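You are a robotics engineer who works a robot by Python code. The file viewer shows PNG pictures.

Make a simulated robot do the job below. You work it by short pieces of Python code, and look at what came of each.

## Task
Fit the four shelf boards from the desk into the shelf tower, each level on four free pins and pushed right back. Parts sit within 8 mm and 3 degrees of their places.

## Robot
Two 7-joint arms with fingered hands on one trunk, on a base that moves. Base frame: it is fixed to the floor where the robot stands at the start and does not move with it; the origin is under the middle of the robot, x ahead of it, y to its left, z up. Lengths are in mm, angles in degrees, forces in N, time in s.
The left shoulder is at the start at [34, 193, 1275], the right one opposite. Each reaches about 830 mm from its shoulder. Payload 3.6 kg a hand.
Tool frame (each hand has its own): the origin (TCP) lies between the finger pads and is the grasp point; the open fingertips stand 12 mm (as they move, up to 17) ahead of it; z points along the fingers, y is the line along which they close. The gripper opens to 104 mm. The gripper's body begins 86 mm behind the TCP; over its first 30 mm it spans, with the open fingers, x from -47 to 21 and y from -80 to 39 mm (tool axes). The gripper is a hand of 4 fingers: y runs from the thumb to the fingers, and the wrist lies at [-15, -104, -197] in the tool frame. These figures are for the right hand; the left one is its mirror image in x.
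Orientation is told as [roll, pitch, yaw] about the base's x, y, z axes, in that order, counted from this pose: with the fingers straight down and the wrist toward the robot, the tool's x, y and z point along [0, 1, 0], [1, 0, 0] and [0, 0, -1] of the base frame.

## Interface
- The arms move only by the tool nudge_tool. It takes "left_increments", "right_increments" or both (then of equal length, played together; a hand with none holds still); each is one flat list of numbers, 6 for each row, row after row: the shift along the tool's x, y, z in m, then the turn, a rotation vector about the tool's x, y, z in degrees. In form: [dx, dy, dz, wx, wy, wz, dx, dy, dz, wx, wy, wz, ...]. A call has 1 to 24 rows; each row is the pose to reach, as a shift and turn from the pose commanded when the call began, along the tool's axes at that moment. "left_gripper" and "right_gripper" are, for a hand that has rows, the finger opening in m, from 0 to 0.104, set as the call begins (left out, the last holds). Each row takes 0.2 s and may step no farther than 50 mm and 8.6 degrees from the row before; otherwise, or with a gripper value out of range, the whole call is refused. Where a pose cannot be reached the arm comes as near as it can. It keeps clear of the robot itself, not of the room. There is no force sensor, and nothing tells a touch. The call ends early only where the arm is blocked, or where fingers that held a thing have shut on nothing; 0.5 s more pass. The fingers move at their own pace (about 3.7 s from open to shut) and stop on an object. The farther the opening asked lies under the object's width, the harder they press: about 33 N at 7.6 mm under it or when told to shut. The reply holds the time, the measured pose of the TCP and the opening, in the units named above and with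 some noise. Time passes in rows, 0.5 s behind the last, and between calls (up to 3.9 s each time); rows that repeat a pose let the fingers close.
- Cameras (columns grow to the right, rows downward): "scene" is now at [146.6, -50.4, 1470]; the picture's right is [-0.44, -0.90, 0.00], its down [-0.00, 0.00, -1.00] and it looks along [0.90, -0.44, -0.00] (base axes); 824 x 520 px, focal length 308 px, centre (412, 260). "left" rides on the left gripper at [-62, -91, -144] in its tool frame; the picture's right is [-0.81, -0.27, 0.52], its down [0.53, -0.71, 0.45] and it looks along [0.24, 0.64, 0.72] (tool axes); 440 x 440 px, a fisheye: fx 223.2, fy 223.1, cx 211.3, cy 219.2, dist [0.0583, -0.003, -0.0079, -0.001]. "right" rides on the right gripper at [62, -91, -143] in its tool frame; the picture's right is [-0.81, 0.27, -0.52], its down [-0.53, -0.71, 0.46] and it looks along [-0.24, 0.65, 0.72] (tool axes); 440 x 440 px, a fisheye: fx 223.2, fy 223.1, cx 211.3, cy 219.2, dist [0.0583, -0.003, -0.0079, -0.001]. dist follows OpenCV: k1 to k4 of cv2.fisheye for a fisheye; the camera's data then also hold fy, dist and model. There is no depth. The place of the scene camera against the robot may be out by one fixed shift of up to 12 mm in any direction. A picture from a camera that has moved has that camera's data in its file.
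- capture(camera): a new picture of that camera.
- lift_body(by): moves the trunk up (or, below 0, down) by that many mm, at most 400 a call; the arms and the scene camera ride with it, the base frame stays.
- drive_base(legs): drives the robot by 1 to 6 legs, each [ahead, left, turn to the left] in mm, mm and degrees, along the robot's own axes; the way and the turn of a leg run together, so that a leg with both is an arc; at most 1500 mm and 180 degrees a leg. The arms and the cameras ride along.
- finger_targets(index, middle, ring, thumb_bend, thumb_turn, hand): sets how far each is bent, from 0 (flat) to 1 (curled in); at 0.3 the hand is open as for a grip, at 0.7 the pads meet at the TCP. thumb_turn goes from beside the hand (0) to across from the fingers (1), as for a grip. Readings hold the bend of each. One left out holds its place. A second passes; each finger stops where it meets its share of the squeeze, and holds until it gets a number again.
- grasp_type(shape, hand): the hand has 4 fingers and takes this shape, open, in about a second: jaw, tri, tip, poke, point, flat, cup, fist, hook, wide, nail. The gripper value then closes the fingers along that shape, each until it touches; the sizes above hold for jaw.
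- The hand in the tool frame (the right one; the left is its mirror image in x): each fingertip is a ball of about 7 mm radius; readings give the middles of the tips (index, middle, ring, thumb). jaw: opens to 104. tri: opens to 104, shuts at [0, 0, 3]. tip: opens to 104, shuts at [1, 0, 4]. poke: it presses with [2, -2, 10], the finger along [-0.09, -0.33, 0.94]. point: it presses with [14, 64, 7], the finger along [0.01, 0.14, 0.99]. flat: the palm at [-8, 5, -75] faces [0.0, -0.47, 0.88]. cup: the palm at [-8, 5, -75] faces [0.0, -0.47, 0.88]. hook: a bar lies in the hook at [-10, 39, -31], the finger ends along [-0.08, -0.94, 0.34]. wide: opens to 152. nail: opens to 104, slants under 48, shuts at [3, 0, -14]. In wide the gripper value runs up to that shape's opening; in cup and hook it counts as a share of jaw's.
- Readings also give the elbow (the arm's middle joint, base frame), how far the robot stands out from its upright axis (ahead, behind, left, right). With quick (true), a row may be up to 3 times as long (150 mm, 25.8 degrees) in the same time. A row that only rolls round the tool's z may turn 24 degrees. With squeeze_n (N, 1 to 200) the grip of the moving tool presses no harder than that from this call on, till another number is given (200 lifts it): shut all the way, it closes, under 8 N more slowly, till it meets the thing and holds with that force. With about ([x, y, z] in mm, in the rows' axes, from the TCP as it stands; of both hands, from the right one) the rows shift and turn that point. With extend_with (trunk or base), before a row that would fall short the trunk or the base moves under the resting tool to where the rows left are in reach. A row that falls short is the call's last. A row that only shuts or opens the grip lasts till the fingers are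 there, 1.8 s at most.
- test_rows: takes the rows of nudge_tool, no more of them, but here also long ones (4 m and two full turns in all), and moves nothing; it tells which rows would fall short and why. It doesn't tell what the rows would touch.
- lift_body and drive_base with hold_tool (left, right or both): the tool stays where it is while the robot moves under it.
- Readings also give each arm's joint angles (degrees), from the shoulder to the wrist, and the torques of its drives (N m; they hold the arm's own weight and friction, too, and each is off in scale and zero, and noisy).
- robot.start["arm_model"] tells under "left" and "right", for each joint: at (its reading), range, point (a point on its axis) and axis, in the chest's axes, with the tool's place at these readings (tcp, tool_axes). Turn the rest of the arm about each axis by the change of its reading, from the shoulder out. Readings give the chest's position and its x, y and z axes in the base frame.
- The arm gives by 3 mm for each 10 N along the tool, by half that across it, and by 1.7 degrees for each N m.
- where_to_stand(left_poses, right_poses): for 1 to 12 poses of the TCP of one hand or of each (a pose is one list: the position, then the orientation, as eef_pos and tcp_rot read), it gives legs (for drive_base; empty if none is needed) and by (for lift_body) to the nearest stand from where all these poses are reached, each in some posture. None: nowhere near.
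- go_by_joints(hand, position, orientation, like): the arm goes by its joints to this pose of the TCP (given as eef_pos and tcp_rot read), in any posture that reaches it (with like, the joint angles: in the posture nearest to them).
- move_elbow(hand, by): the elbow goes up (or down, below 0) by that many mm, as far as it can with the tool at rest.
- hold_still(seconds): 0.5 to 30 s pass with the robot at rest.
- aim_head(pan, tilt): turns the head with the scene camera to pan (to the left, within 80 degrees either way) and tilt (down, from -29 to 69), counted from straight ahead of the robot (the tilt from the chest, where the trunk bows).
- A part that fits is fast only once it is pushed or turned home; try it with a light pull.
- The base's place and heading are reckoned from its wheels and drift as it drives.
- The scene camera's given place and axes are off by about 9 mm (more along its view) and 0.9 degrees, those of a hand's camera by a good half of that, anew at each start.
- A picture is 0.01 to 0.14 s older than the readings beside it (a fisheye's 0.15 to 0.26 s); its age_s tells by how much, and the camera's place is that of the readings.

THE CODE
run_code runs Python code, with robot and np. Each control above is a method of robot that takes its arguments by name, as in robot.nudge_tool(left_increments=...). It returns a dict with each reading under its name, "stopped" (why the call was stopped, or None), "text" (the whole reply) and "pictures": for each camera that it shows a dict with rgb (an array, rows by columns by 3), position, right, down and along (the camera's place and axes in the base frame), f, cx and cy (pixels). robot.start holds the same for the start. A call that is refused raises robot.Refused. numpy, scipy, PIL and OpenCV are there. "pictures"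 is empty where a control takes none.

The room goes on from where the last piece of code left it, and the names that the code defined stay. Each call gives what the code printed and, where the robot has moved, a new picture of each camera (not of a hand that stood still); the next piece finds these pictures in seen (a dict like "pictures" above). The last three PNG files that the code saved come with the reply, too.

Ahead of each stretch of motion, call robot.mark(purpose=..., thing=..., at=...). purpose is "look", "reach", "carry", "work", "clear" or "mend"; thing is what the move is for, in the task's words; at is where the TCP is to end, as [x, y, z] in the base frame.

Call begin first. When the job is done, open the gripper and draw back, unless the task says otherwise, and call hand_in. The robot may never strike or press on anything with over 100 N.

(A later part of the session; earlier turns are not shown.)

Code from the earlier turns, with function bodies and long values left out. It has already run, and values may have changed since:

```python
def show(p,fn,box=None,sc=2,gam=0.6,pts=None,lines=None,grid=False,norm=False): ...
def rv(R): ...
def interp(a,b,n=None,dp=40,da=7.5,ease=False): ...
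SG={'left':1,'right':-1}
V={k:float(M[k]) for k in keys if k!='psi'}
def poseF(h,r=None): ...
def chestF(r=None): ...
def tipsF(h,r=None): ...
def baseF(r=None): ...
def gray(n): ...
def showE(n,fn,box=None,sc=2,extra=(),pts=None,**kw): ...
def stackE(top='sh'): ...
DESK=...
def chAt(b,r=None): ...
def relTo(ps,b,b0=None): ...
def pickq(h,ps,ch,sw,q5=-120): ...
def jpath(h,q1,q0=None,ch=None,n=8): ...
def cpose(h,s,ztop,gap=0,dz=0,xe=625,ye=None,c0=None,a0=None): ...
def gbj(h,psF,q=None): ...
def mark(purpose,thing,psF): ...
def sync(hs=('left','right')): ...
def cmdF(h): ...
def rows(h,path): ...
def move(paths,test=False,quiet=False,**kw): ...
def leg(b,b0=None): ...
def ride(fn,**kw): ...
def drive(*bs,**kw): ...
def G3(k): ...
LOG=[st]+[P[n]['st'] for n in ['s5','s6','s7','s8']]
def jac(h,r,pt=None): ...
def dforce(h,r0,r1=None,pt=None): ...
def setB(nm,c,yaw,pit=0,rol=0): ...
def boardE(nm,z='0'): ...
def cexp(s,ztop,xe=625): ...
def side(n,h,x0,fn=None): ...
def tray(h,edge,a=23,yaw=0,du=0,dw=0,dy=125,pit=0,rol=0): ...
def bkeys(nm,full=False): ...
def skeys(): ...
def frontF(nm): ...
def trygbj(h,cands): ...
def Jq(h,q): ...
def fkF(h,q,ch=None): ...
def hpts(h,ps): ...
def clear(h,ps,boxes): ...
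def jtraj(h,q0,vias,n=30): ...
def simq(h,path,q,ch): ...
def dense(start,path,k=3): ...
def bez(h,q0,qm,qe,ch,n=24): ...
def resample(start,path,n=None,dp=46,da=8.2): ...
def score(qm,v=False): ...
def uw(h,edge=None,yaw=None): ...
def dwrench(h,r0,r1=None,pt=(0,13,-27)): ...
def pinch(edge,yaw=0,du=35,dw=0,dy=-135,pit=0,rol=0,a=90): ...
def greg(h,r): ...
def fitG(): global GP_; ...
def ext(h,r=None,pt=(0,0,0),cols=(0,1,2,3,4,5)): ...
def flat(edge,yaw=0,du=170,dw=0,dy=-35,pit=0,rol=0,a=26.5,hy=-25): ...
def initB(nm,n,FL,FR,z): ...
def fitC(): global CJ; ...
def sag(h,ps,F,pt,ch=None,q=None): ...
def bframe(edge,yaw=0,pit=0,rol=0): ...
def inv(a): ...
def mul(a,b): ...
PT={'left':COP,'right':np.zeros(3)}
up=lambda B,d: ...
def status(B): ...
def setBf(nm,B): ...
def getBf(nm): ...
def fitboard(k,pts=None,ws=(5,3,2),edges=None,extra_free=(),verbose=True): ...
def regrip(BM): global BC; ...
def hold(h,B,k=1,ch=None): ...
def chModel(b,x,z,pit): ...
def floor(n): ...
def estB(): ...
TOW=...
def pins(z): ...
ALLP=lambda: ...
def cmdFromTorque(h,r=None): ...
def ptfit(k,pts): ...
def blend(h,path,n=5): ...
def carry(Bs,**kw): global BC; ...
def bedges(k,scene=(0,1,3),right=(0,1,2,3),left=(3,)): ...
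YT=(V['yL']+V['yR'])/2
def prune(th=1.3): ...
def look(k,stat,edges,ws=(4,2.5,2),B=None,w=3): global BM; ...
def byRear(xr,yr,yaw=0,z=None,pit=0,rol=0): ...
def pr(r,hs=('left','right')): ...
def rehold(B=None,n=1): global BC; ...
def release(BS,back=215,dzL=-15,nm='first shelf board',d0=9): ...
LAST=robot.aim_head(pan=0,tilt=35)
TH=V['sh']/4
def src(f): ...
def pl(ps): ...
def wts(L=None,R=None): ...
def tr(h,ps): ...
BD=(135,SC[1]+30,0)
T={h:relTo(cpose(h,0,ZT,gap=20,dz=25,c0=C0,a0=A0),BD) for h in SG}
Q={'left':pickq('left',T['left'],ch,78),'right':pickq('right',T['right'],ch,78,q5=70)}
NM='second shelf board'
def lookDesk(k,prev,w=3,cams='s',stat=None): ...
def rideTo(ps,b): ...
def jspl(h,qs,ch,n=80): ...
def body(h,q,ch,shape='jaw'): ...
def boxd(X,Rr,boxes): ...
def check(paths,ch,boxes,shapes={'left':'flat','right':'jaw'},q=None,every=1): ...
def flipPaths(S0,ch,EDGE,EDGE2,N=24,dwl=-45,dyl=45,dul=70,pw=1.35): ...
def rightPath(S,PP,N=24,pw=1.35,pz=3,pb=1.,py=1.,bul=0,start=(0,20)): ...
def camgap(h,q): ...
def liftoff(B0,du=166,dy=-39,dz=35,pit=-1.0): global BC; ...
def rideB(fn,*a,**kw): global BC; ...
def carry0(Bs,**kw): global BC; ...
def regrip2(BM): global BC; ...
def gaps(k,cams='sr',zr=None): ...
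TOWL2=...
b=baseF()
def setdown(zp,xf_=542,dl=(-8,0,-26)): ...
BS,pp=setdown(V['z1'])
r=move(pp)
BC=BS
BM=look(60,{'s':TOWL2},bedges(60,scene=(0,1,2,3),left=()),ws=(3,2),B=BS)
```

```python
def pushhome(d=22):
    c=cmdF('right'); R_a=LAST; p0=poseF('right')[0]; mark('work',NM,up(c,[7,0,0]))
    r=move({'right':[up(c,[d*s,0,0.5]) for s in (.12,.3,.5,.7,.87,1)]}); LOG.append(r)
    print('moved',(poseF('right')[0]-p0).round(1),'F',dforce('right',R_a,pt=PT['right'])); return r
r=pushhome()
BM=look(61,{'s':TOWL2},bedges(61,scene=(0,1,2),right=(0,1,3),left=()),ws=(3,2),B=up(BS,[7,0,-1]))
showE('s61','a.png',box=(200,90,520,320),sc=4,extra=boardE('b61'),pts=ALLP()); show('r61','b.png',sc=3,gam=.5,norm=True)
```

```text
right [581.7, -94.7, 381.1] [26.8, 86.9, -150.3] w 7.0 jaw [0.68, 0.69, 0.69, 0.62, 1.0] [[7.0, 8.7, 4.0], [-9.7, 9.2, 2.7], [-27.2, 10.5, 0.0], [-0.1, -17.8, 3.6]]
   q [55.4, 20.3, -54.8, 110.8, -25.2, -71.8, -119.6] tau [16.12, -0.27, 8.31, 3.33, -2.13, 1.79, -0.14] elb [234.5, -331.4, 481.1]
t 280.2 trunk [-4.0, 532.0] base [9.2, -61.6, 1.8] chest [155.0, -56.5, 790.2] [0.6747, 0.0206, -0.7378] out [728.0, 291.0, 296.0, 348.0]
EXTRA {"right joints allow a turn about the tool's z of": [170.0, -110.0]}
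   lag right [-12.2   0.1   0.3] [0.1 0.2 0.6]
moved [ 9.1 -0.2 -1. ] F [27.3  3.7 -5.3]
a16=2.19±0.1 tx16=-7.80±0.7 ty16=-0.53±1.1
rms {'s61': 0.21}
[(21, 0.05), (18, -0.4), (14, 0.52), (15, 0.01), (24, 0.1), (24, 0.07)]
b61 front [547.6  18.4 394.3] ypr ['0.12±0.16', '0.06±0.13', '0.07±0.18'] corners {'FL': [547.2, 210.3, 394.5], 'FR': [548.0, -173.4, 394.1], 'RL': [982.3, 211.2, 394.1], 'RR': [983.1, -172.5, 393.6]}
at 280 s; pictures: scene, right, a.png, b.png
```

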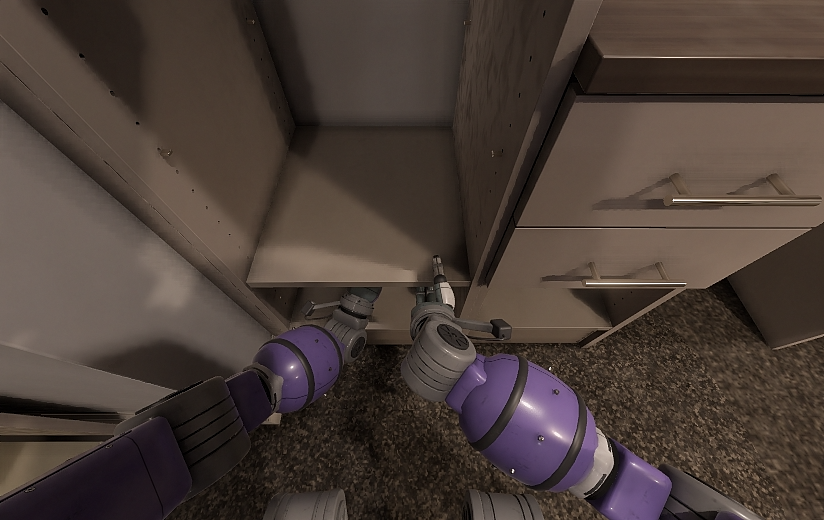

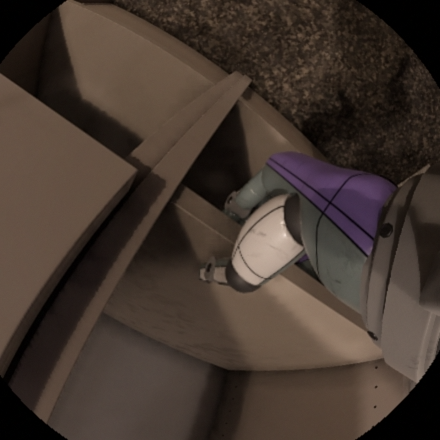

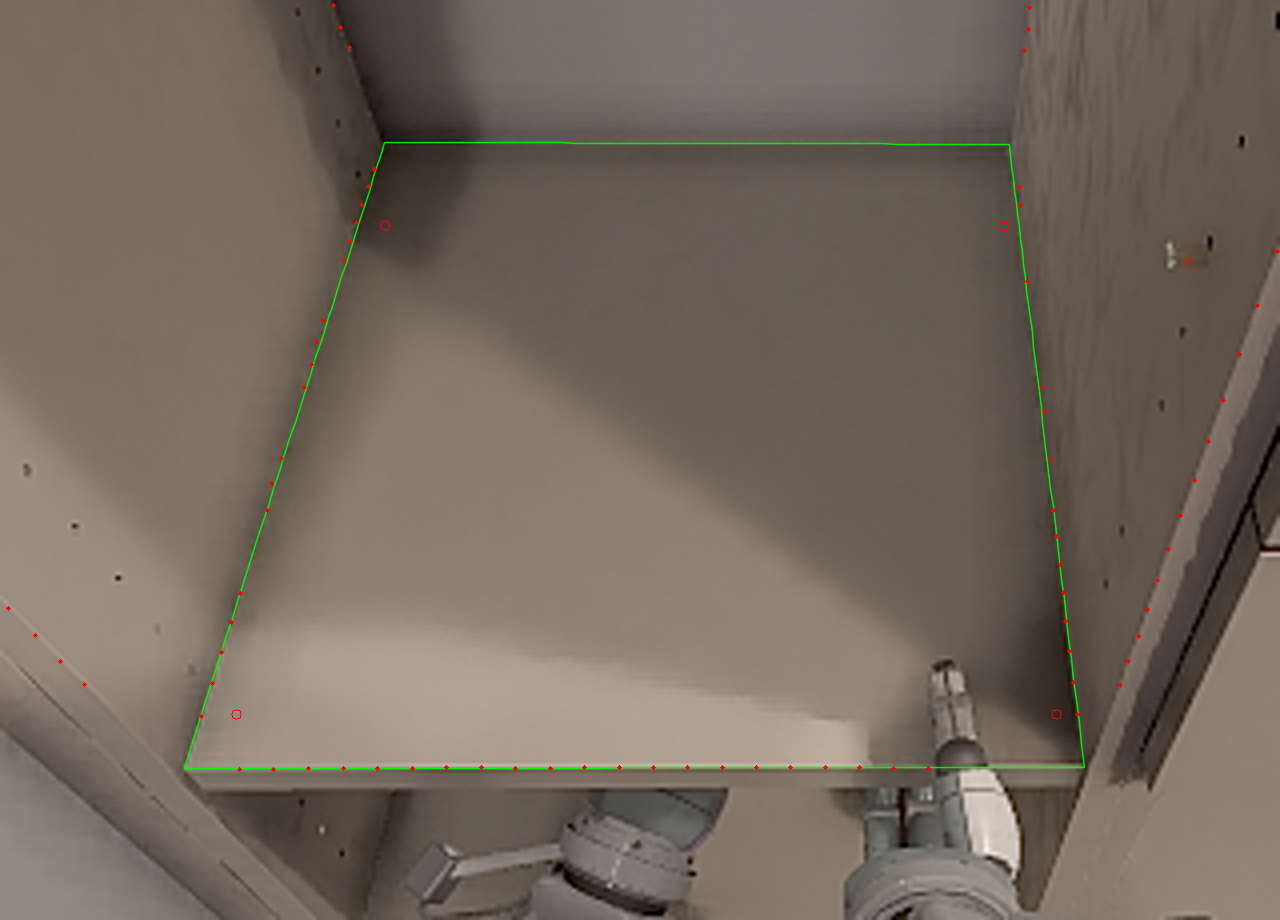

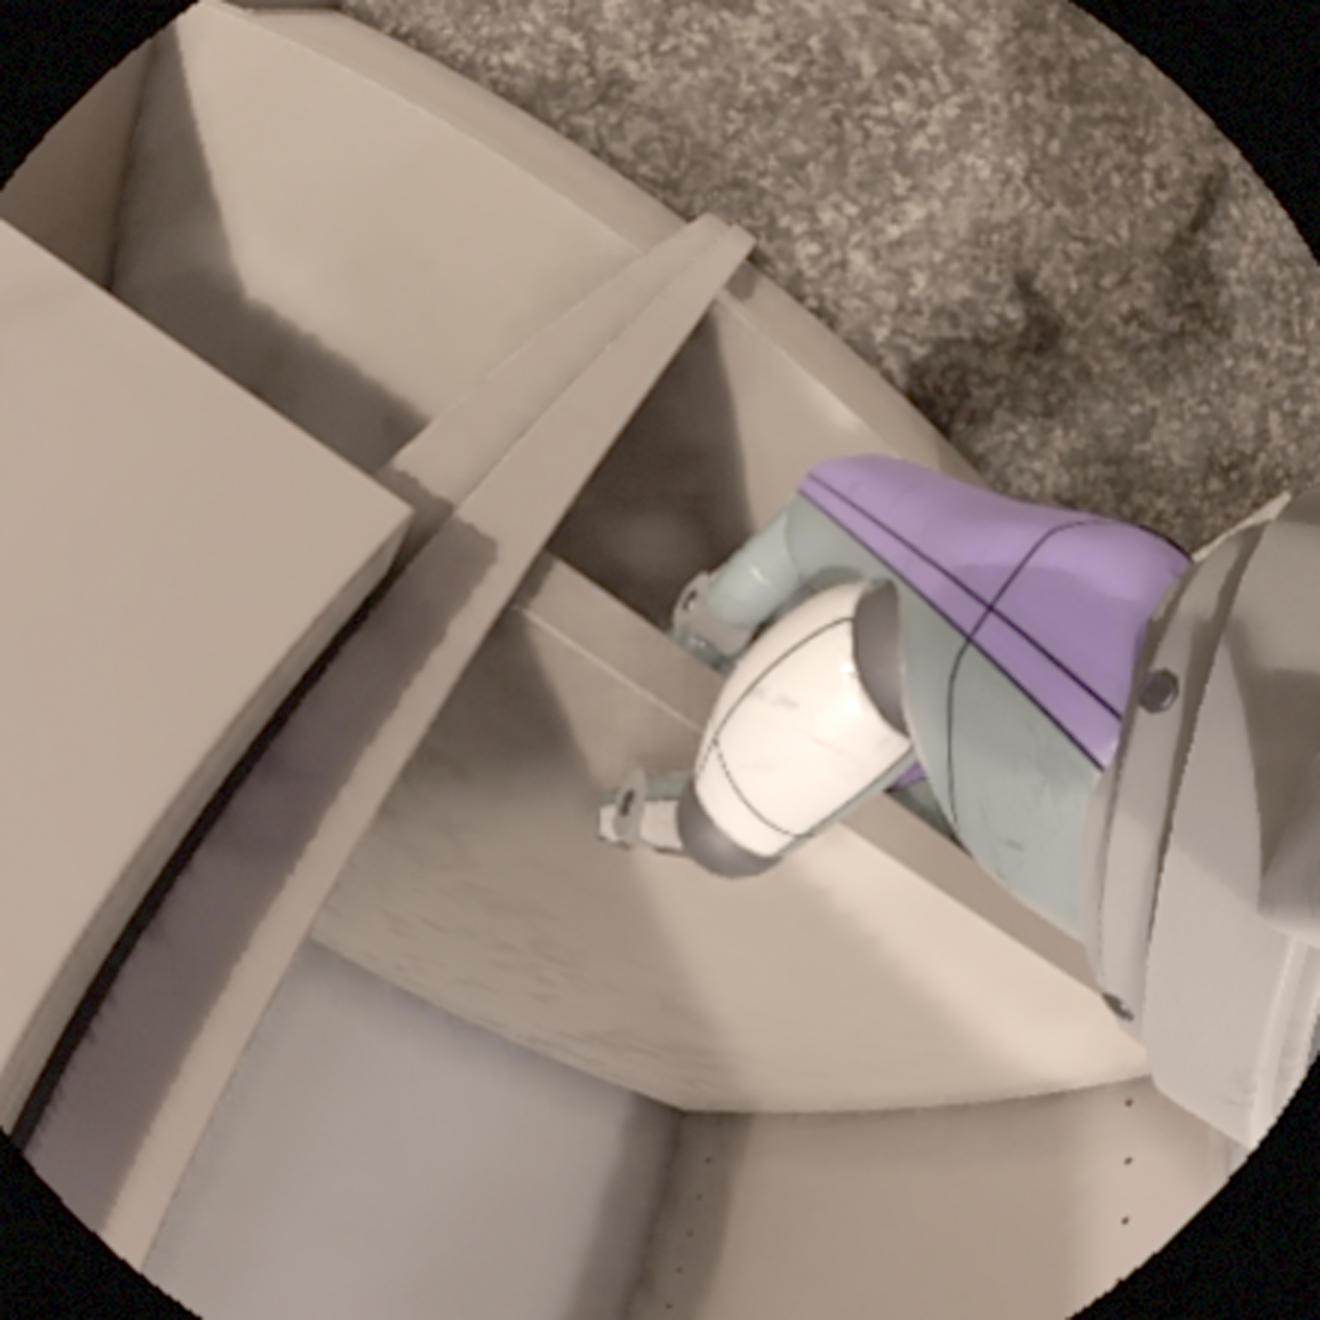

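```python
def letgo(backR=70,upR=35,backL=70,upL=0):
    m=poseF('right'); c=cmdF('right'); p0=(np.array([m[0][0]+1.5,c[0][1],c[0][2]]),c[1]); mark('clear',NM,up(p0,[-backR,0,upR]))
    move({'right':interp(c,p0,n=2)})
    r=robot.nudge_tool(right_increments=[0.]*6,right_gripper=0.104); pr(r,['right'])
    if r['stopped'] or r['right_width']<45: return None
    R_=[up(p0,[-backR*a,0,upR*b]) for a,b in ((.08,0),(.3,0),(.6,.03),(.85,.25),(.97,.7),(1,1))]
    r=move({'right':R_,'left':interp(cmdF('left'),up(cmdF('left'),[-backL,10,upL]),n=6,ease=True)}); LOG.append(r); return r
r=letgo()
if r:
    BM=look(62,{'s':TOWL2},bedges(62,scene=(0,1,2),right=(0,1,3),left=()),ws=(3,2),B=up(BS,[7,0,-1]))
    showE('r62','a.png',sc=3,extra=boardE('b62'),gam=.5); showE('l62','b.png',sc=3,pts=ALLP(),gam=.5,norm=True)
```

```text
right [580.3, -94.3, 381.2] [29.0, 87.2, -148.3] w 7.0 jaw [0.67, 0.68, 0.68, 0.62, 1.0] [[6.7, 10.2, 4.2], [-9.7, 9.2, 2.7], [-27.5, 9.7, -0.1], [-0.1, -17.8, 3.6]]
   q [55.1, 20.3, -54.9, 111.1, -25.9, -71.8, -119.4] tau [7.7, 0.68, 3.74, 5.34, -1.05, -0.07, 0.06] elb [234.6, -332.4, 481.4]
t 280.8 trunk [-4.0, 532.0] base [9.8, -61.5, 1.8] chest [157.5, -55.3, 791.1] [0.6739, 0.0207, -0.7385] out [728.0, 290.0, 296.0, 348.0]
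EXTRA {"right joints allow a turn about the tool's z of": [160.0, -110.0]}
   lag right [-2.9  0.6  0.4] [ 0.2 -0.1  0.4]
right [582.8, -95.3, 380.9] [29.0, 87.2, -148.5] w 96.9 jaw [0.3, 0.3, 0.3, 0.35, 0.97] [[5.9, 58.7, 2.6], [-11.6, 58.4, 3.4], [-28.1, 59.6, 0.0], [-0.3, -60.3, 1.4]]
   q [55.3, 20.2, -54.8, 110.9, -25.6, -71.8, -119.5] tau [7.23, -0.7, 2.61, 5.37, -0.63, 0.33, -0.04] elb [235.5, -330.0, 477.2]
t 283.0 trunk [-4.0, 532.0] base [9.5, -61.6, 1.8] chest [157.3, -55.4, 791.1] [0.6738, 0.0206, -0.7386] out [728.0, 290.0, 296.0, 347.0]
EXTRA {"right joints allow a turn about the tool's z of": [160.0, -110.0]}
right [512.4, -98.3, 417.0] [29.1, 87.2, -148.3] w 96.9 jaw [0.3, 0.3, 0.3, 0.35, 0.97] [[5.9, 58.7, 2.6], [-11.6, 58.4, 3.4], [-28.1, 59.6, 0.0], [-0.3, -60.3, 1.4]]
   q [47.6, 23.0, -58.2, 125.8, -32.2, -81.0, -120.7] tau [4.34, -0.82, 1.61, 5.19, -0.72, 0.45, 0.0] elb [196.3, -347.1, 479.4]
left [580.5, 31.3, 409.3] [178.3, 27.2, -23.5] w 0.0 flat [0.0, 0.0, 0.0, 0.71, 0.0] [[-10.5, 96.2, -24.0], [10.7, 106.0, -19.9], [33.2, 97.6, -24.4], [-39.9, 55.7, -46.4]]
   q [60.9, 19.2, -63.1, 59.0, -132.3, -67.8, -16.2] tau [9.38, 0.33, 1.43, 4.73, -0.38, -1.13, -0.16] elb [245.9, 219.1, 483.3]
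t 284.8 trunk [-4.0, 532.0] base [9.5, -61.6, 1.8] chest [157.3, -55.5, 791.1] [0.6738, 0.0207, -0.7386] out [658.0, 290.0, 349.0, 362.0]
EXTRA {"left joints allow a turn about the tool's z of": [60.0, -60.0], "right joints allow a turn about the tool's z of": [120.0, -10.0]}
   lag right [-0.9 -0.9  1.2] [ 0.2 -0.1  0.3]
   lag left [-1.6  1.1 -0.3] [-0.2 -0.3  0.2]
a16=2.20±0.1 tx16=-7.72±0.7 ty16=-0.61±1.1
rms {'s62': 0.19}
[(23, 0.05), (19, 0.02), (13, 0.0), (20, -0.05), (24, -0.04), (24, 0.06)]
b62 front [547.7  18.5 394.4] ypr ['0.19±0.15', '-0.07±0.13', '0.09±0.18'] corners {'FL': [547.1, 210.4, 394.7], 'FR': [548.4, -173.3, 394.1], 'RL': [982.2, 211.8, 395.2], 'RR': [983.5, -171.9, 394.6]}
at 289 s; pictures: scene, right, left, a.png, b.png
```

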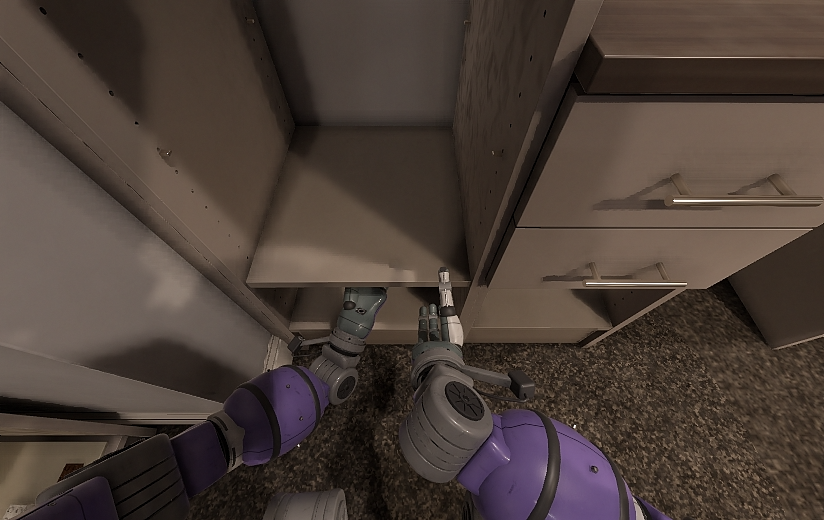

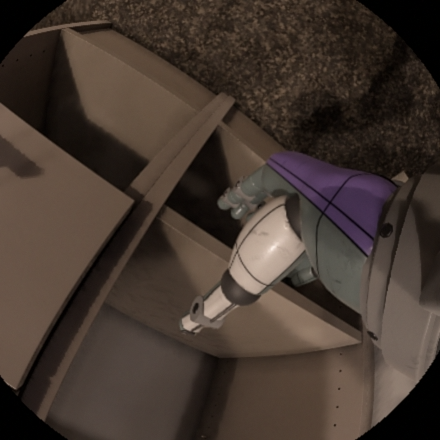

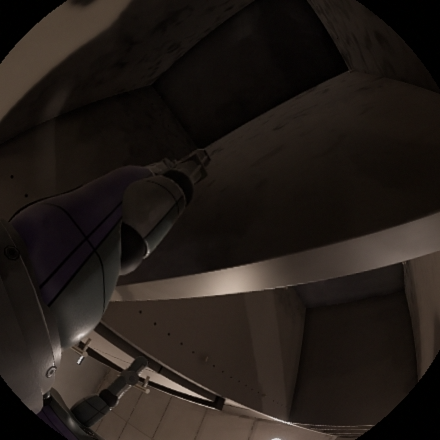

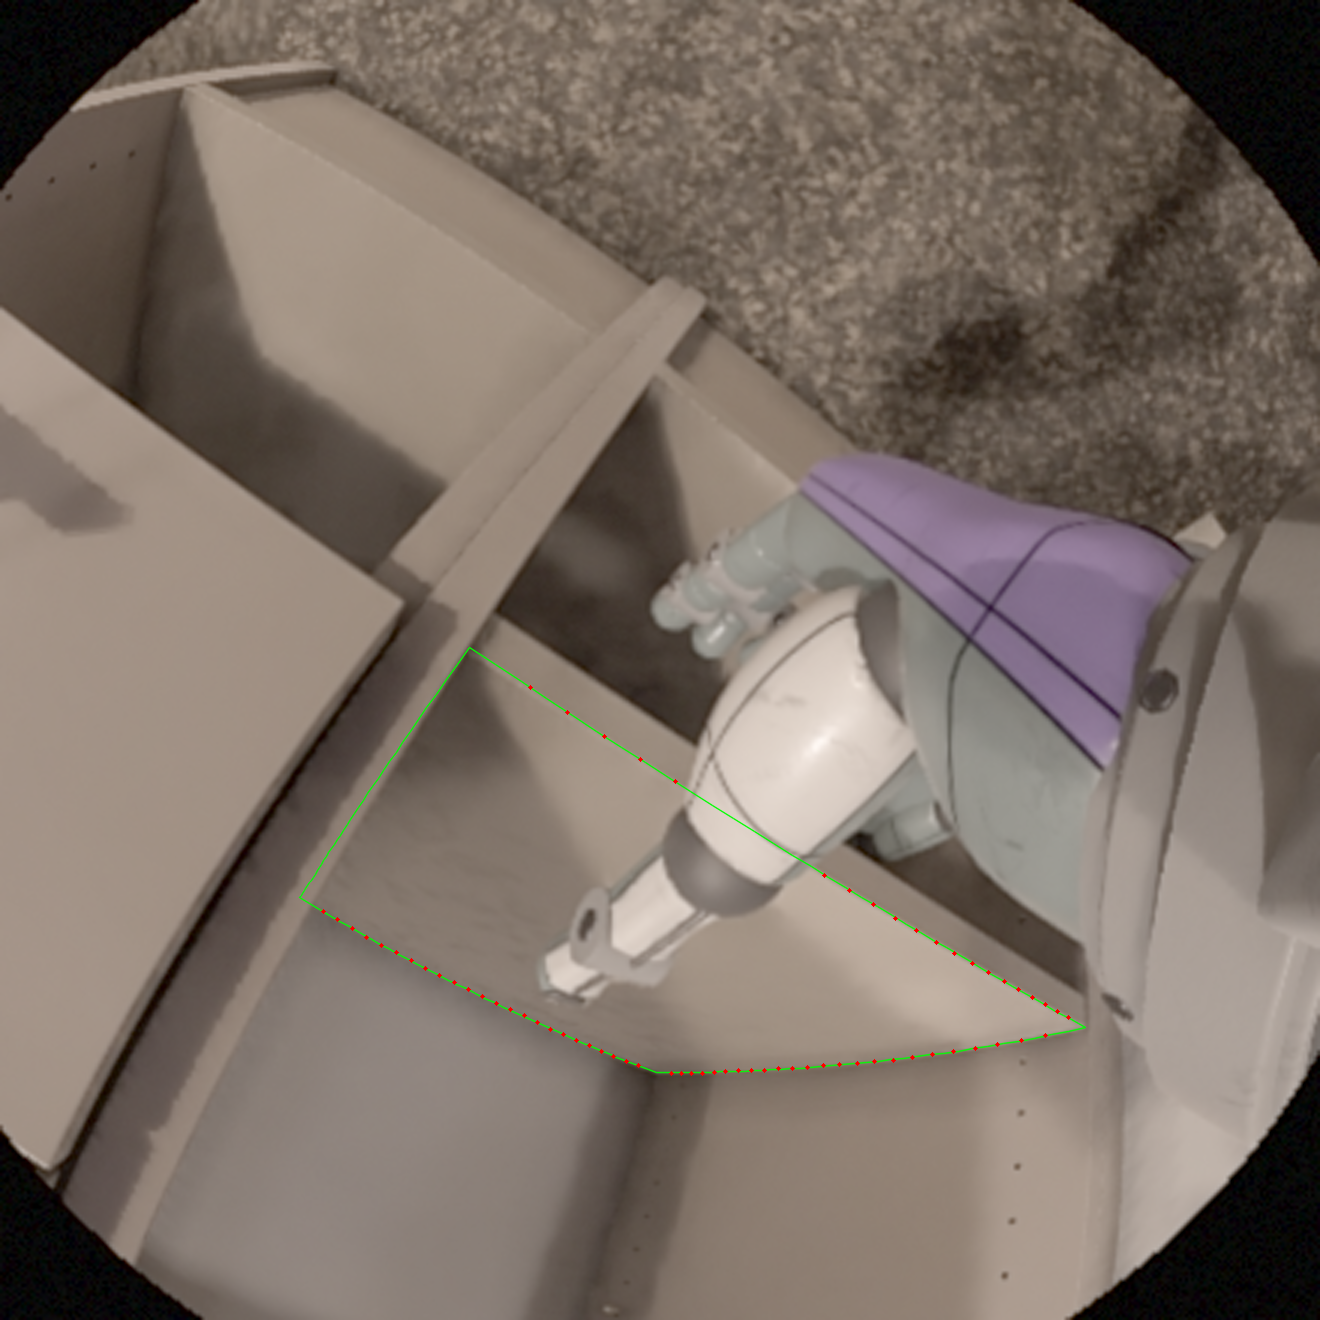

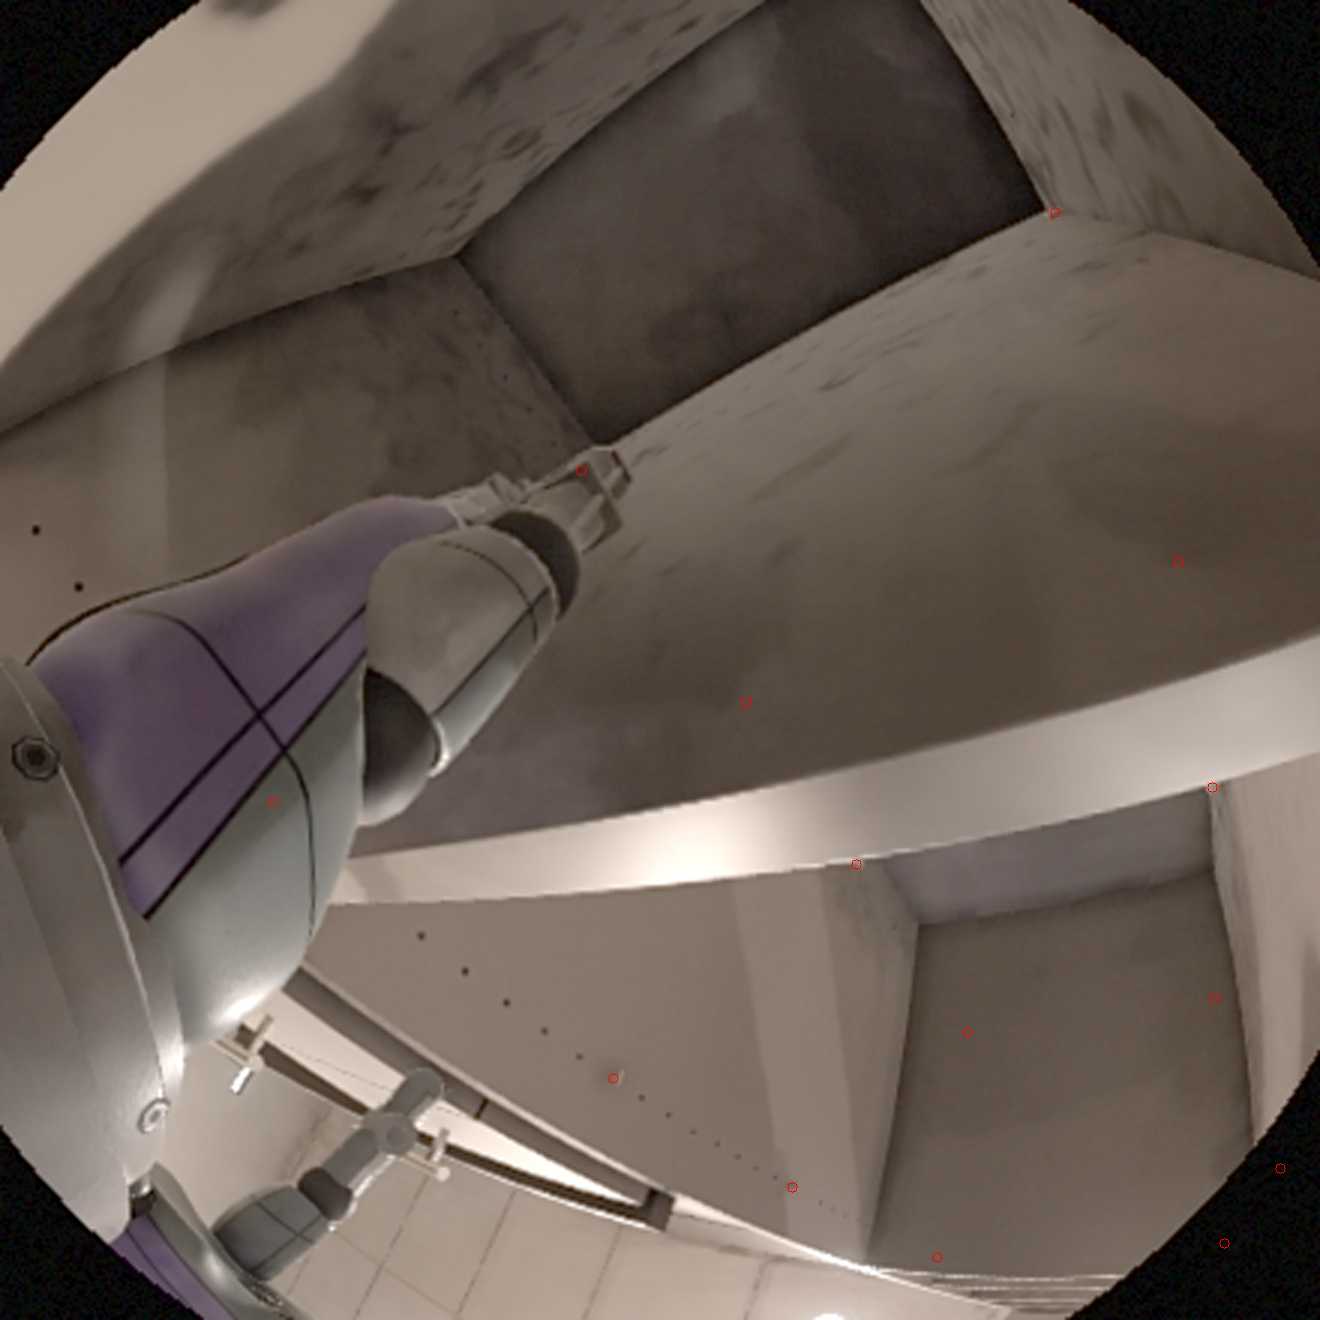

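```python
b=baseF(); drive((-178,b[1]-25,0)); sync()
print([(h,tipsF(h).round(0).tolist()) for h in SG])
NM='third shelf board'; ZT=V['zd']+2*TH
mark('reach',NM,cpose('right',0,ZT,gap=0,dz=3))
if tipsF('left')[:,0].max()<510:
    r=ride(robot.lift_body,by=393.); r=ride(robot.aim_head,pan=0.,tilt=35.); sync(); LOG.append(r)
    ST2=[('xf,yR,900','xf,yR,1080'),('xf,yL,900','xf,yL,1080'),TOW[4],('xb,yL,700','xb,yL,1000'),('xb,yR,700','xb,yR,1000'),TOW[9],('xd,-300,zd','xd,-900,zd'),DESK[6],('xw,-260,zd','xw,-480,zd')]
    c,yw=lookDesk(63,([761,-703,ZT],-87.5),stat=ST2)
    showE('s63','a.png',sc=2,extra=ST2+boardE('b63'))
```

```text
legs [[-192.8, -25.7, 0.4]]
left [393.2, -1.2, 410.2] [178.3, 27.2, -23.5] w 0.0 flat [0.0, 0.0, 0.0, 0.71, 0.0] [[-10.5, 96.2, -24.0], [10.7, 106.0, -19.9], [33.2, 97.6, -24.4], [-39.9, 55.7, -46.4]]
   q [60.9, 19.3, -63.1, 59.0, -132.3, -67.8, -16.2] tau [9.43, 0.74, 1.28, 4.51, -0.37, -1.23, -0.13] elb [58.5, 186.7, 485.1]
right [324.5, -130.3, 416.6] [29.4, 87.3, -148.1] w 96.9 jaw [0.3, 0.3, 0.3, 0.35, 0.97] [[5.9, 58.7, 2.6], [-11.6, 58.4, 3.4], [-28.1, 59.6, 0.0], [-0.3, -60.3, 1.4]]
   q [47.6, 23.0, -58.2, 125.8, -32.3, -80.9, -120.7] tau [4.78, -0.99, 1.84, 5.46, -0.62, 0.28, -0.06] elb [3.1, -378.7, 480.7]
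t 292.3 trunk [-4.0, 532.0] base [-182.8, -94.0, 1.6] chest [-30.6, -88.3, 789.4] [0.6739, 0.0208, -0.7385] out [658.0, 290.0, 349.0, 361.0]
[('left', [[472.0, -39.0, 345.0], [473.0, -63.0, 344.0], [454.0, -80.0, 345.0], [442.0, 7.0, 342.0]]), ('right', [[327.0, -150.0, 358.0], [328.0, -132.0, 358.0], [324.0, -116.0, 356.0], [331.0, -141.0, 477.0]])]
left [392.2, -1.9, 801.7] [178.2, 27.3, -23.6] w 0.0 flat [0.0, 0.0, 0.0, 0.71, 0.0] [[-10.5, 96.2, -24.0], [10.7, 106.0, -19.9], [33.2, 97.6, -24.4], [-39.9, 55.7, -46.4]]
   q [57.7, 9.3, -72.8, 33.0, -124.6, -72.0, -4.8] tau [13.83, 0.12, 1.53, 3.25, -0.13, -1.07, -0.17] elb [44.2, 130.9, 896.8]
right [323.9, -131.9, 807.9] [28.4, 87.2, -149.0] w 96.9 jaw [0.3, 0.3, 0.3, 0.35, 0.97] [[5.9, 58.7, 2.6], [-11.6, 58.4, 3.4], [-28.1, 59.6, 0.0], [-0.3, -60.3, 1.4]]
   q [45.9, 23.2, -59.3, 114.8, -17.9, -79.2, -117.6] tau [9.51, -0.35, 3.61, 5.27, -0.58, 0.21, -0.06] elb [1.5, -381.5, 884.3]
t 297.9 trunk [-397.0, 139.0] base [-179.4, -92.7, 1.7] chest [-126.3, -91.4, 1172.5] [0.8784, 0.027, -0.4772] out [658.0, 260.0, 287.0, 362.0]
left [392.1, -1.5, 802.6] [178.2, 27.1, -23.5] w 0.0 flat [0.0, 0.0, 0.0, 0.71, 0.0] [[-10.5, 96.2, -24.0], [10.7, 106.0, -19.9], [33.2, 97.6, -24.4], [-39.9, 55.7, -46.4]]
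   q [57.8, 9.4, -72.8, 33.2, -124.6, -71.9, -4.9] tau [13.22, -0.14, 1.33, 3.08, -0.21, -1.16, -0.15] elb [44.2, 130.9, 896.8]
right [324.0, -131.5, 810.5] [28.5, 87.3, -148.8] w 96.9 jaw [0.3, 0.3, 0.3, 0.35, 0.97] [[5.9, 58.7, 2.6], [-11.6, 58.4, 3.4], [-28.1, 59.6, 0.0], [-0.3, -60.3, 1.4]]
   q [45.9, 23.2, -59.3, 114.9, -17.9, -79.3, -117.7] tau [9.03, -0.37, 3.46, 5.04, -0.65, 0.31, -0.04] elb [5.1, -380.4, 885.3]
t 299.3 trunk [-397.0, 139.0] base [-179.4, -92.6, 1.7] chest [-126.3, -91.4, 1172.6] [0.8784, 0.027, -0.4772] out [658.0, 260.0, 288.0, 362.0]
a17=2.23±0.1 tx17=-6.85±0.9 ty17=-0.88±1.1
rms {'s63': 0.28}
[(16, -0.03), (11, 0.39), (16, 0.09), (12, -0.37), (14, -0.08), (16, 0.11), (16, 0.44), (12, -0.18), (16, -0.08)]
b63x=760.23±1.1 b63y=-702.95±1.0 b63yaw=-87.20±0.3
rms {'s63': 0.23}
[(24, 0.02), (23, -0.17), (24, 0.07), (23, -0.05)] base [-175.988  -84.935   -0.532] front [ 749.6 -485.6  799.6]
at 303 s; pictures: scene, right, left, a.png
```

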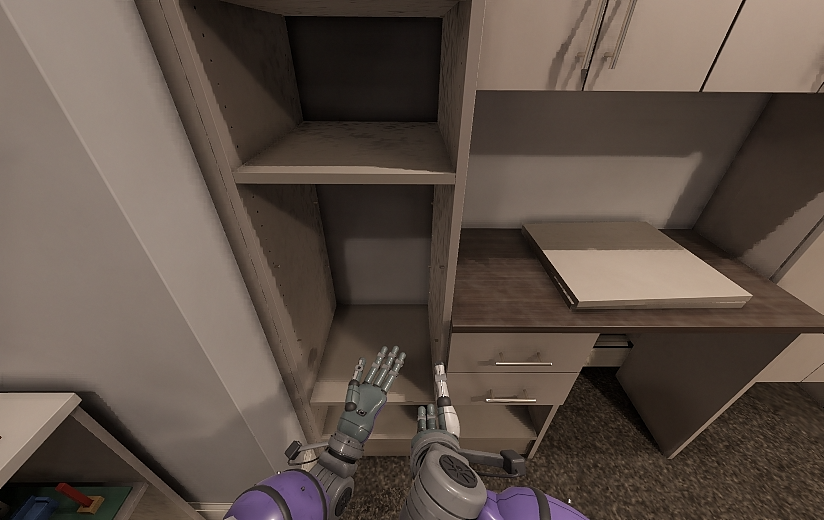

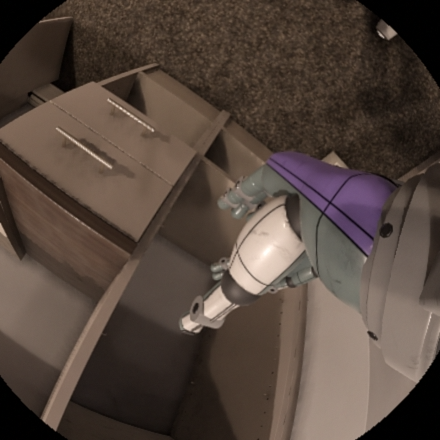

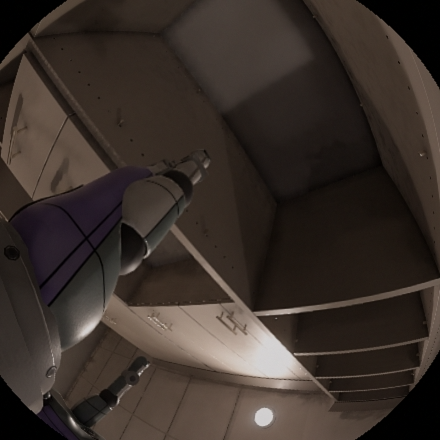

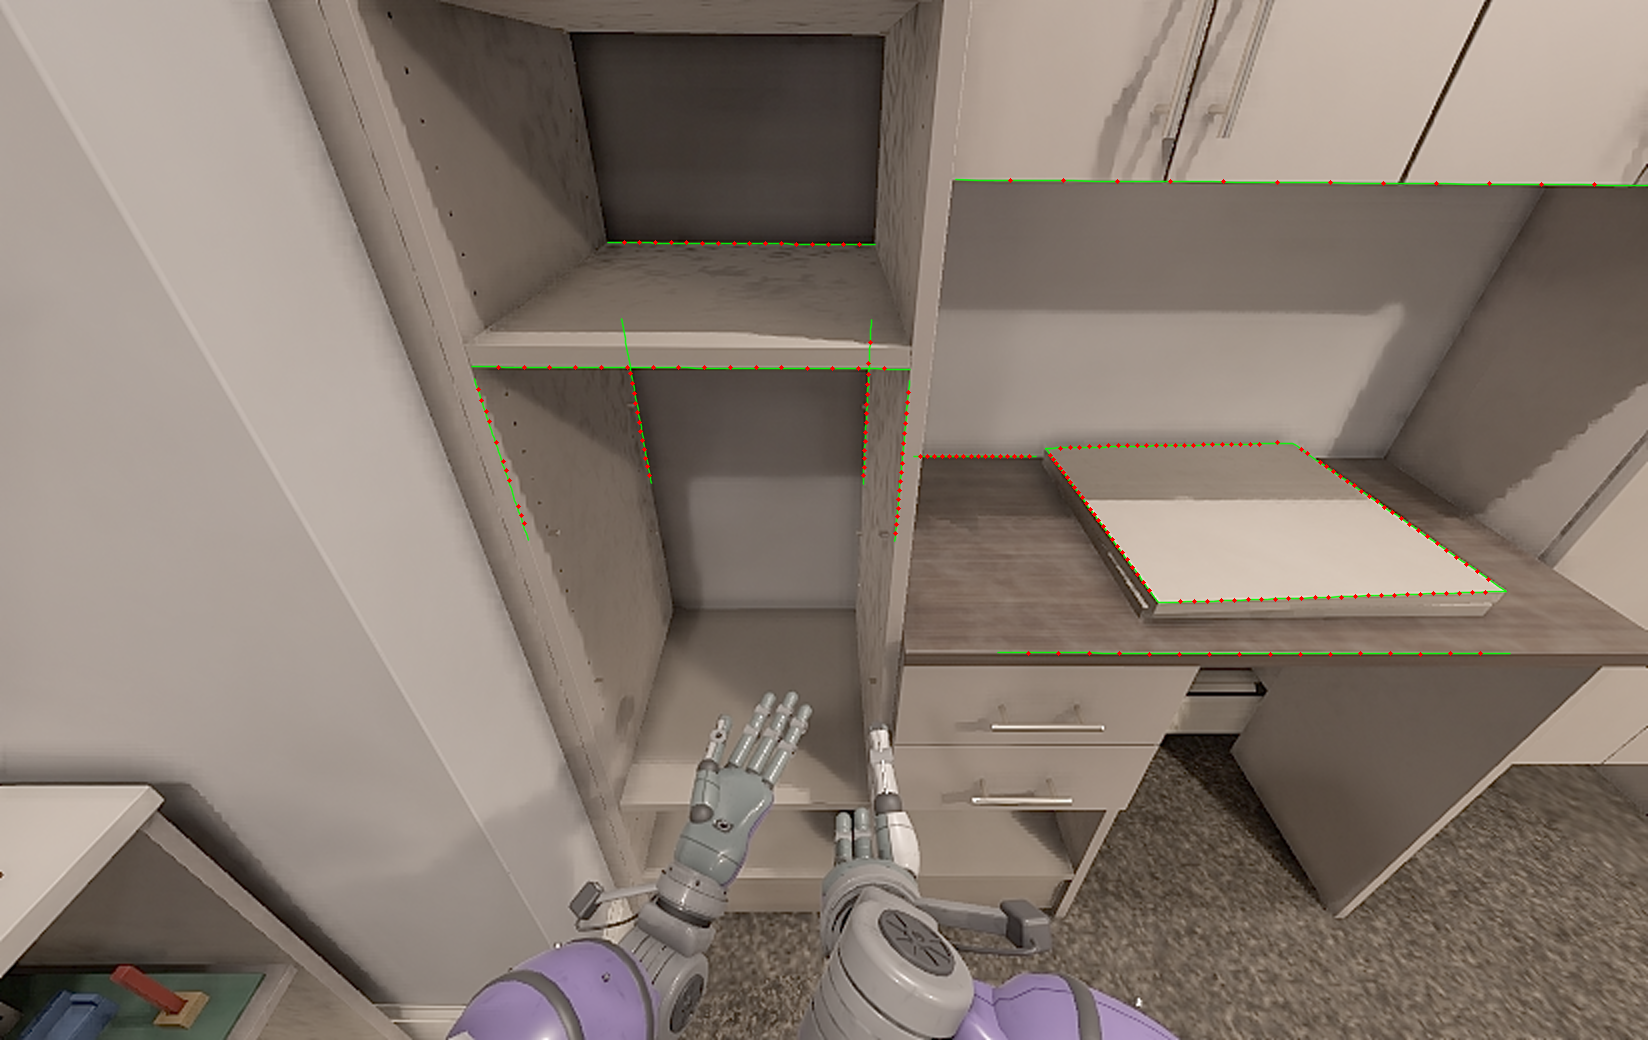

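```python
C0=c.copy(); A0=yw+90
def presq():
    global T,Q
    T={h:relTo(cpose(h,0,ZT,gap=20,dz=30,c0=C0,a0=A0),BD) for h in SG}
    ch=chestF(); Q={'left':pickq('left',T['left'],ch,78),'right':pickq('right',T['right'],ch,78,q5=70)}
    for h in SG:
        print(h,Q[h].round(0),T[h][0].round(0)); jpath(h,Q[h]); q0=np.array(LAST[h+'_joint angles']); print([camgap(h,q0+(Q[h]-q0)*s) for s in np.linspace(0,1,9)])
presq()
```

```text
left [  98.   40.  -74.   87. -108.   94.  -43.] [382.  76. 858.]
   left tcp [398. -17. 802.] tip [443. -50. 779.] wr [225.  44. 675.] elb [ 57. 129. 895.] dev 0
   left tcp [460. -32. 798.] tip [498. -60. 762.] wr [269.  51. 717.] elb [ 79. 149. 912.] dev 63
   left tcp [502. -44. 794.] tip [532. -66. 747.] wr [306.  59. 763.] elb [ 98. 169. 932.] dev 107
   left tcp [524. -51. 790.] tip [545. -64. 735.] wr [335.  66. 814.] elb [114. 190. 954.] dev 131
   left tcp [527. -50. 789.] tip [537. -53. 730.] wr [357.  73. 867.] elb [127. 209. 977.] dev 133
   left tcp [510. -38. 792.] tip [512. -29. 733.] wr [371.  80. 921.] elb [ 136.  228. 1003.] dev 114
   left tcp [478. -13. 803.] tip [472.   9. 748.] wr [377.  87. 976.] elb [ 142.  247. 1029.] dev 80
   left tcp [434.  25. 824.] tip [423.  60. 777.] wr [ 375.   93. 1029.] elb [ 144.  265. 1055.] dev 42
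   left tcp [382.  76. 858.] tip [369. 122. 822.] wr [ 366.   99. 1080.] elb [ 142.  283. 1081.] dev 0
[(8, 95), (-8, 95), (-27, 91), (-46, 83), (-64, 71), (-77, 56), (-84, 45), (-82, 48), (-70, 64)]
right [102.  37. -75.  63.  75. -89. 112.] [ 437. -319.  860.]
   right tcp [ 325. -143.  808.] tip [ 326. -133.  749.] wr [ 132. -127.  921.] elb [  -5. -379.  884.] dev 0
   right tcp [ 339. -178.  772.] tip [ 340. -151.  719.] wr [ 172. -138.  915.] elb [  27. -388.  901.] dev 45
   right tcp [ 344. -215.  745.] tip [ 356. -177.  701.] wr [ 213. -154.  915.] elb [  55. -396.  922.] dev 82
   right tcp [ 344. -247.  731.] tip [ 373. -209.  695.] wr [ 256. -175.  923.] elb [  81. -405.  946.] dev 107
   right tcp [ 344. -270.  731.] tip [ 390. -246.  701.] wr [ 298. -202.  939.] elb [ 102. -413.  972.] dev 116
   right tcp [ 352. -282.  745.] tip [ 405. -283.  718.] wr [ 337. -233.  962.] elb [ 121. -421. 1001.] dev 107
   right tcp [ 372. -289.  772.] tip [ 417. -317.  744.] wr [ 373. -269.  995.] elb [ 135. -429. 1032.] dev 81
   right tcp [ 403. -300.  811.] tip [ 424. -345.  779.] wr [ 402. -308. 1034.] elb [ 144. -437. 1063.] dev 43
   right tcp [ 437. -319.  860.] tip [ 429. -365.  822.] wr [ 424. -351. 1081.] elb [ 150. -445. 1095.] dev 0
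[(43, 85), (61, 73), (63, 71), (48, 82), (19, 93), (-17, 94), (-51, 80), (-75, 58), (-82, 48)]
at 303 s; pictures: none, as the robot has not moved
```

```python
ok=trygbj('right',[('alt',T['right'],Q['right'])])
if ok:
    mark('reach',NM,cpose('left',0,ZT,gap=0,dz=3,c0=C0,a0=A0))
    r=robot.grasp_type(shape='jaw',hand='left'); pr(r,['left'])
    ok=trygbj('left',[('std',T['left'],Q['left'])])
sync(); print(ok,[ (h,tipsF(h).round(0).tolist()) for h in SG])
```

```text
right [441.2, -302.6, 860.6] [0.0, 35.9, -85.5] w 96.9 jaw [0.3, 0.3, 0.3, 0.35, 0.97] [[5.9, 58.7, 2.6], [-11.6, 58.4, 3.4], [-28.8, 59.9, -0.1], [1.0, -59.7, 1.5]]
   q [100.2, 36.6, -71.3, 63.9, 72.5, -90.5, 112.4] tau [18.77, 1.41, 5.91, 1.36, -0.16, -0.11, 0.02] elb [160.6, -441.2, 1086.4]
t 309.6 trunk [-397.0, 139.0] base [-179.4, -92.7, 1.7] chest [-126.4, -91.4, 1172.6] [0.8784, 0.0271, -0.4771] out [693.0, 260.0, 288.0, 428.0]
OK alt
left [392.2, -1.4, 803.1] [178.2, 27.1, -23.5] w 99.6 jaw [0.28, 0.29, 0.25, 0.32, 0.86] [[-5.5, 61.7, 2.9], [11.1, 61.0, 2.8], [28.2, 66.7, -2.9], [-10.9, -51.7, 3.5]]
   q [57.8, 9.5, -72.7, 33.4, -124.5, -71.9, -5.0] tau [13.16, -0.41, 1.35, 3.04, -0.26, -1.25, -0.12] elb [45.2, 130.2, 894.8]
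t 310.7 trunk [-397.0, 139.0] base [-179.4, -92.7, 1.7] chest [-126.3, -91.4, 1172.6] [0.8784, 0.027, -0.4771] out [693.0, 260.0, 288.0, 428.0]
left [370.9, 91.5, 858.1] [0.1, 33.9, 94.7] w 96.1 jaw [0.31, 0.3, 0.3, 0.34, 0.97] [[-6.2, 57.8, 2.4], [10.9, 58.6, 4.0], [28.4, 59.1, -0.6], [0.7, -59.7, 1.3]]
   q [98.9, 40.0, -75.5, 86.7, -106.9, 93.2, -42.5] tau [18.59, 2.03, 4.74, 1.02, -0.1, 0.08, -0.1] elb [126.1, 291.0, 1084.0]
t 314.6 trunk [-397.0, 139.0] base [-179.4, -92.7, 1.7] chest [-126.3, -91.5, 1172.5] [0.8784, 0.0271, -0.4772] out [694.0, 260.0, 444.0, 428.0]
OK std
True [('left', [[385.0, 124.0, 824.0], [368.0, 124.0, 822.0], [351.0, 126.0, 826.0], [383.0, 27.0, 890.0]]), ('right', [[444.0, -365.0, 824.0], [426.0, -365.0, 823.0], [409.0, -369.0, 825.0], [435.0, -270.0, 894.0]])]
at 315 s; pictures: scene, right, left
```

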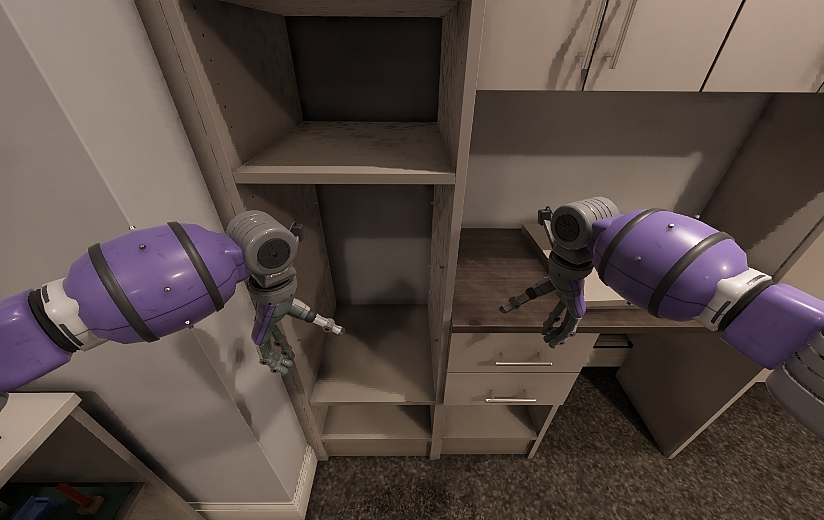

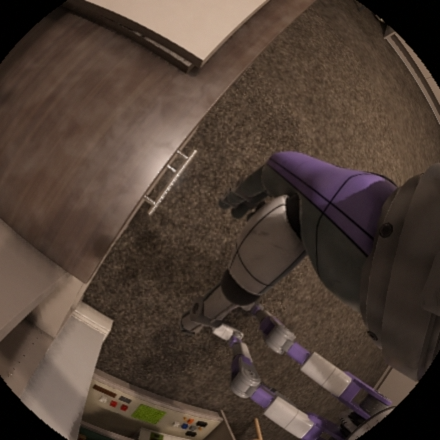

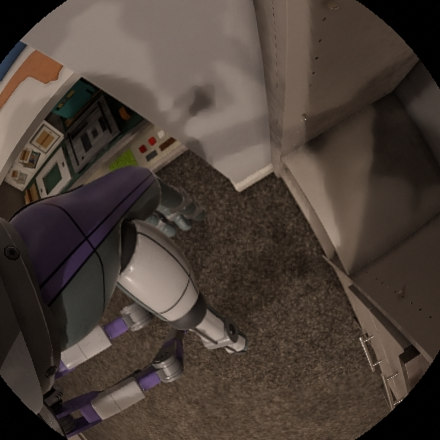

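```python
drive((-150,-660,0),BD); sync()
G3(64); setB('b64',C0,A0-90)
showE('s64','b.png',sc=1,extra=DESK+boardE('b64'))
c,yw=lookDesk(64,'b63',cams='slr',w=4); LOG.append(LAST)
showE('s64','a.png',sc=2,extra=DESK+boardE('b64'))
```

```text
legs [[28.7, -574.8, 0.53], [285.0, -14.4, 0.0]]
left [704.0, -475.7, 857.7] [0.2, 34.0, 95.3] w 96.1 jaw [0.31, 0.3, 0.3, 0.34, 0.97] [[-6.2, 57.8, 2.4], [10.9, 58.6, 4.0], [28.4, 59.1, -0.6], [0.7, -59.7, 1.3]]
   q [98.9, 39.9, -75.5, 86.6, -107.0, 93.1, -42.5] tau [17.71, 1.98, 4.89, 1.27, -0.15, 0.06, -0.1] elb [458.3, -278.9, 1084.8]
right [778.9, -868.6, 858.6] [0.1, 35.9, -84.9] w 96.9 jaw [0.3, 0.3, 0.3, 0.35, 0.97] [[5.9, 58.7, 2.6], [-11.6, 58.4, 3.4], [-28.8, 59.9, -0.1], [1.0, -59.7, 1.5]]
   q [100.2, 36.5, -71.3, 63.8, 72.4, -90.5, 112.1] tau [18.24, 1.93, 5.8, 1.0, -0.04, -0.02, -0.03] elb [491.5, -1007.3, 1086.2]
t 324.2 trunk [-397.0, 139.0] base [154.4, -662.5, 2.3] chest [207.3, -662.1, 1173.3] [0.8779, 0.0352, -0.4775] out [694.0, 260.0, 444.0, 428.0]
a18=2.43±0.1 tx18=-6.96±1.3 ty18=3.87±1.5
rms {'s64': 0.3}
[(16, -0.13), (6, 0.45), (8, -0.23), (16, -0.01), (10, 0.07), (10, -0.26), (16, 0.18)]
b64x=759.15±0.4 b64y=-704.39±0.3 b64yaw=-87.34±0.1
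rms {'s64': 0.26, 'l64': 0.18, 'r64': 0.26}
[(24, -0.13), (23, -0.31), (24, -0.14), (21, 0.07), (19, 0.02), None, (12, 0.06), None, None, None, (16, 0.22), (17, 0.0)] base [ 132.974 -672.612   -0.129] front [ 749.  -487.1  799.6]
at 332 s; pictures: scene, right, left, b.png, a.png
```

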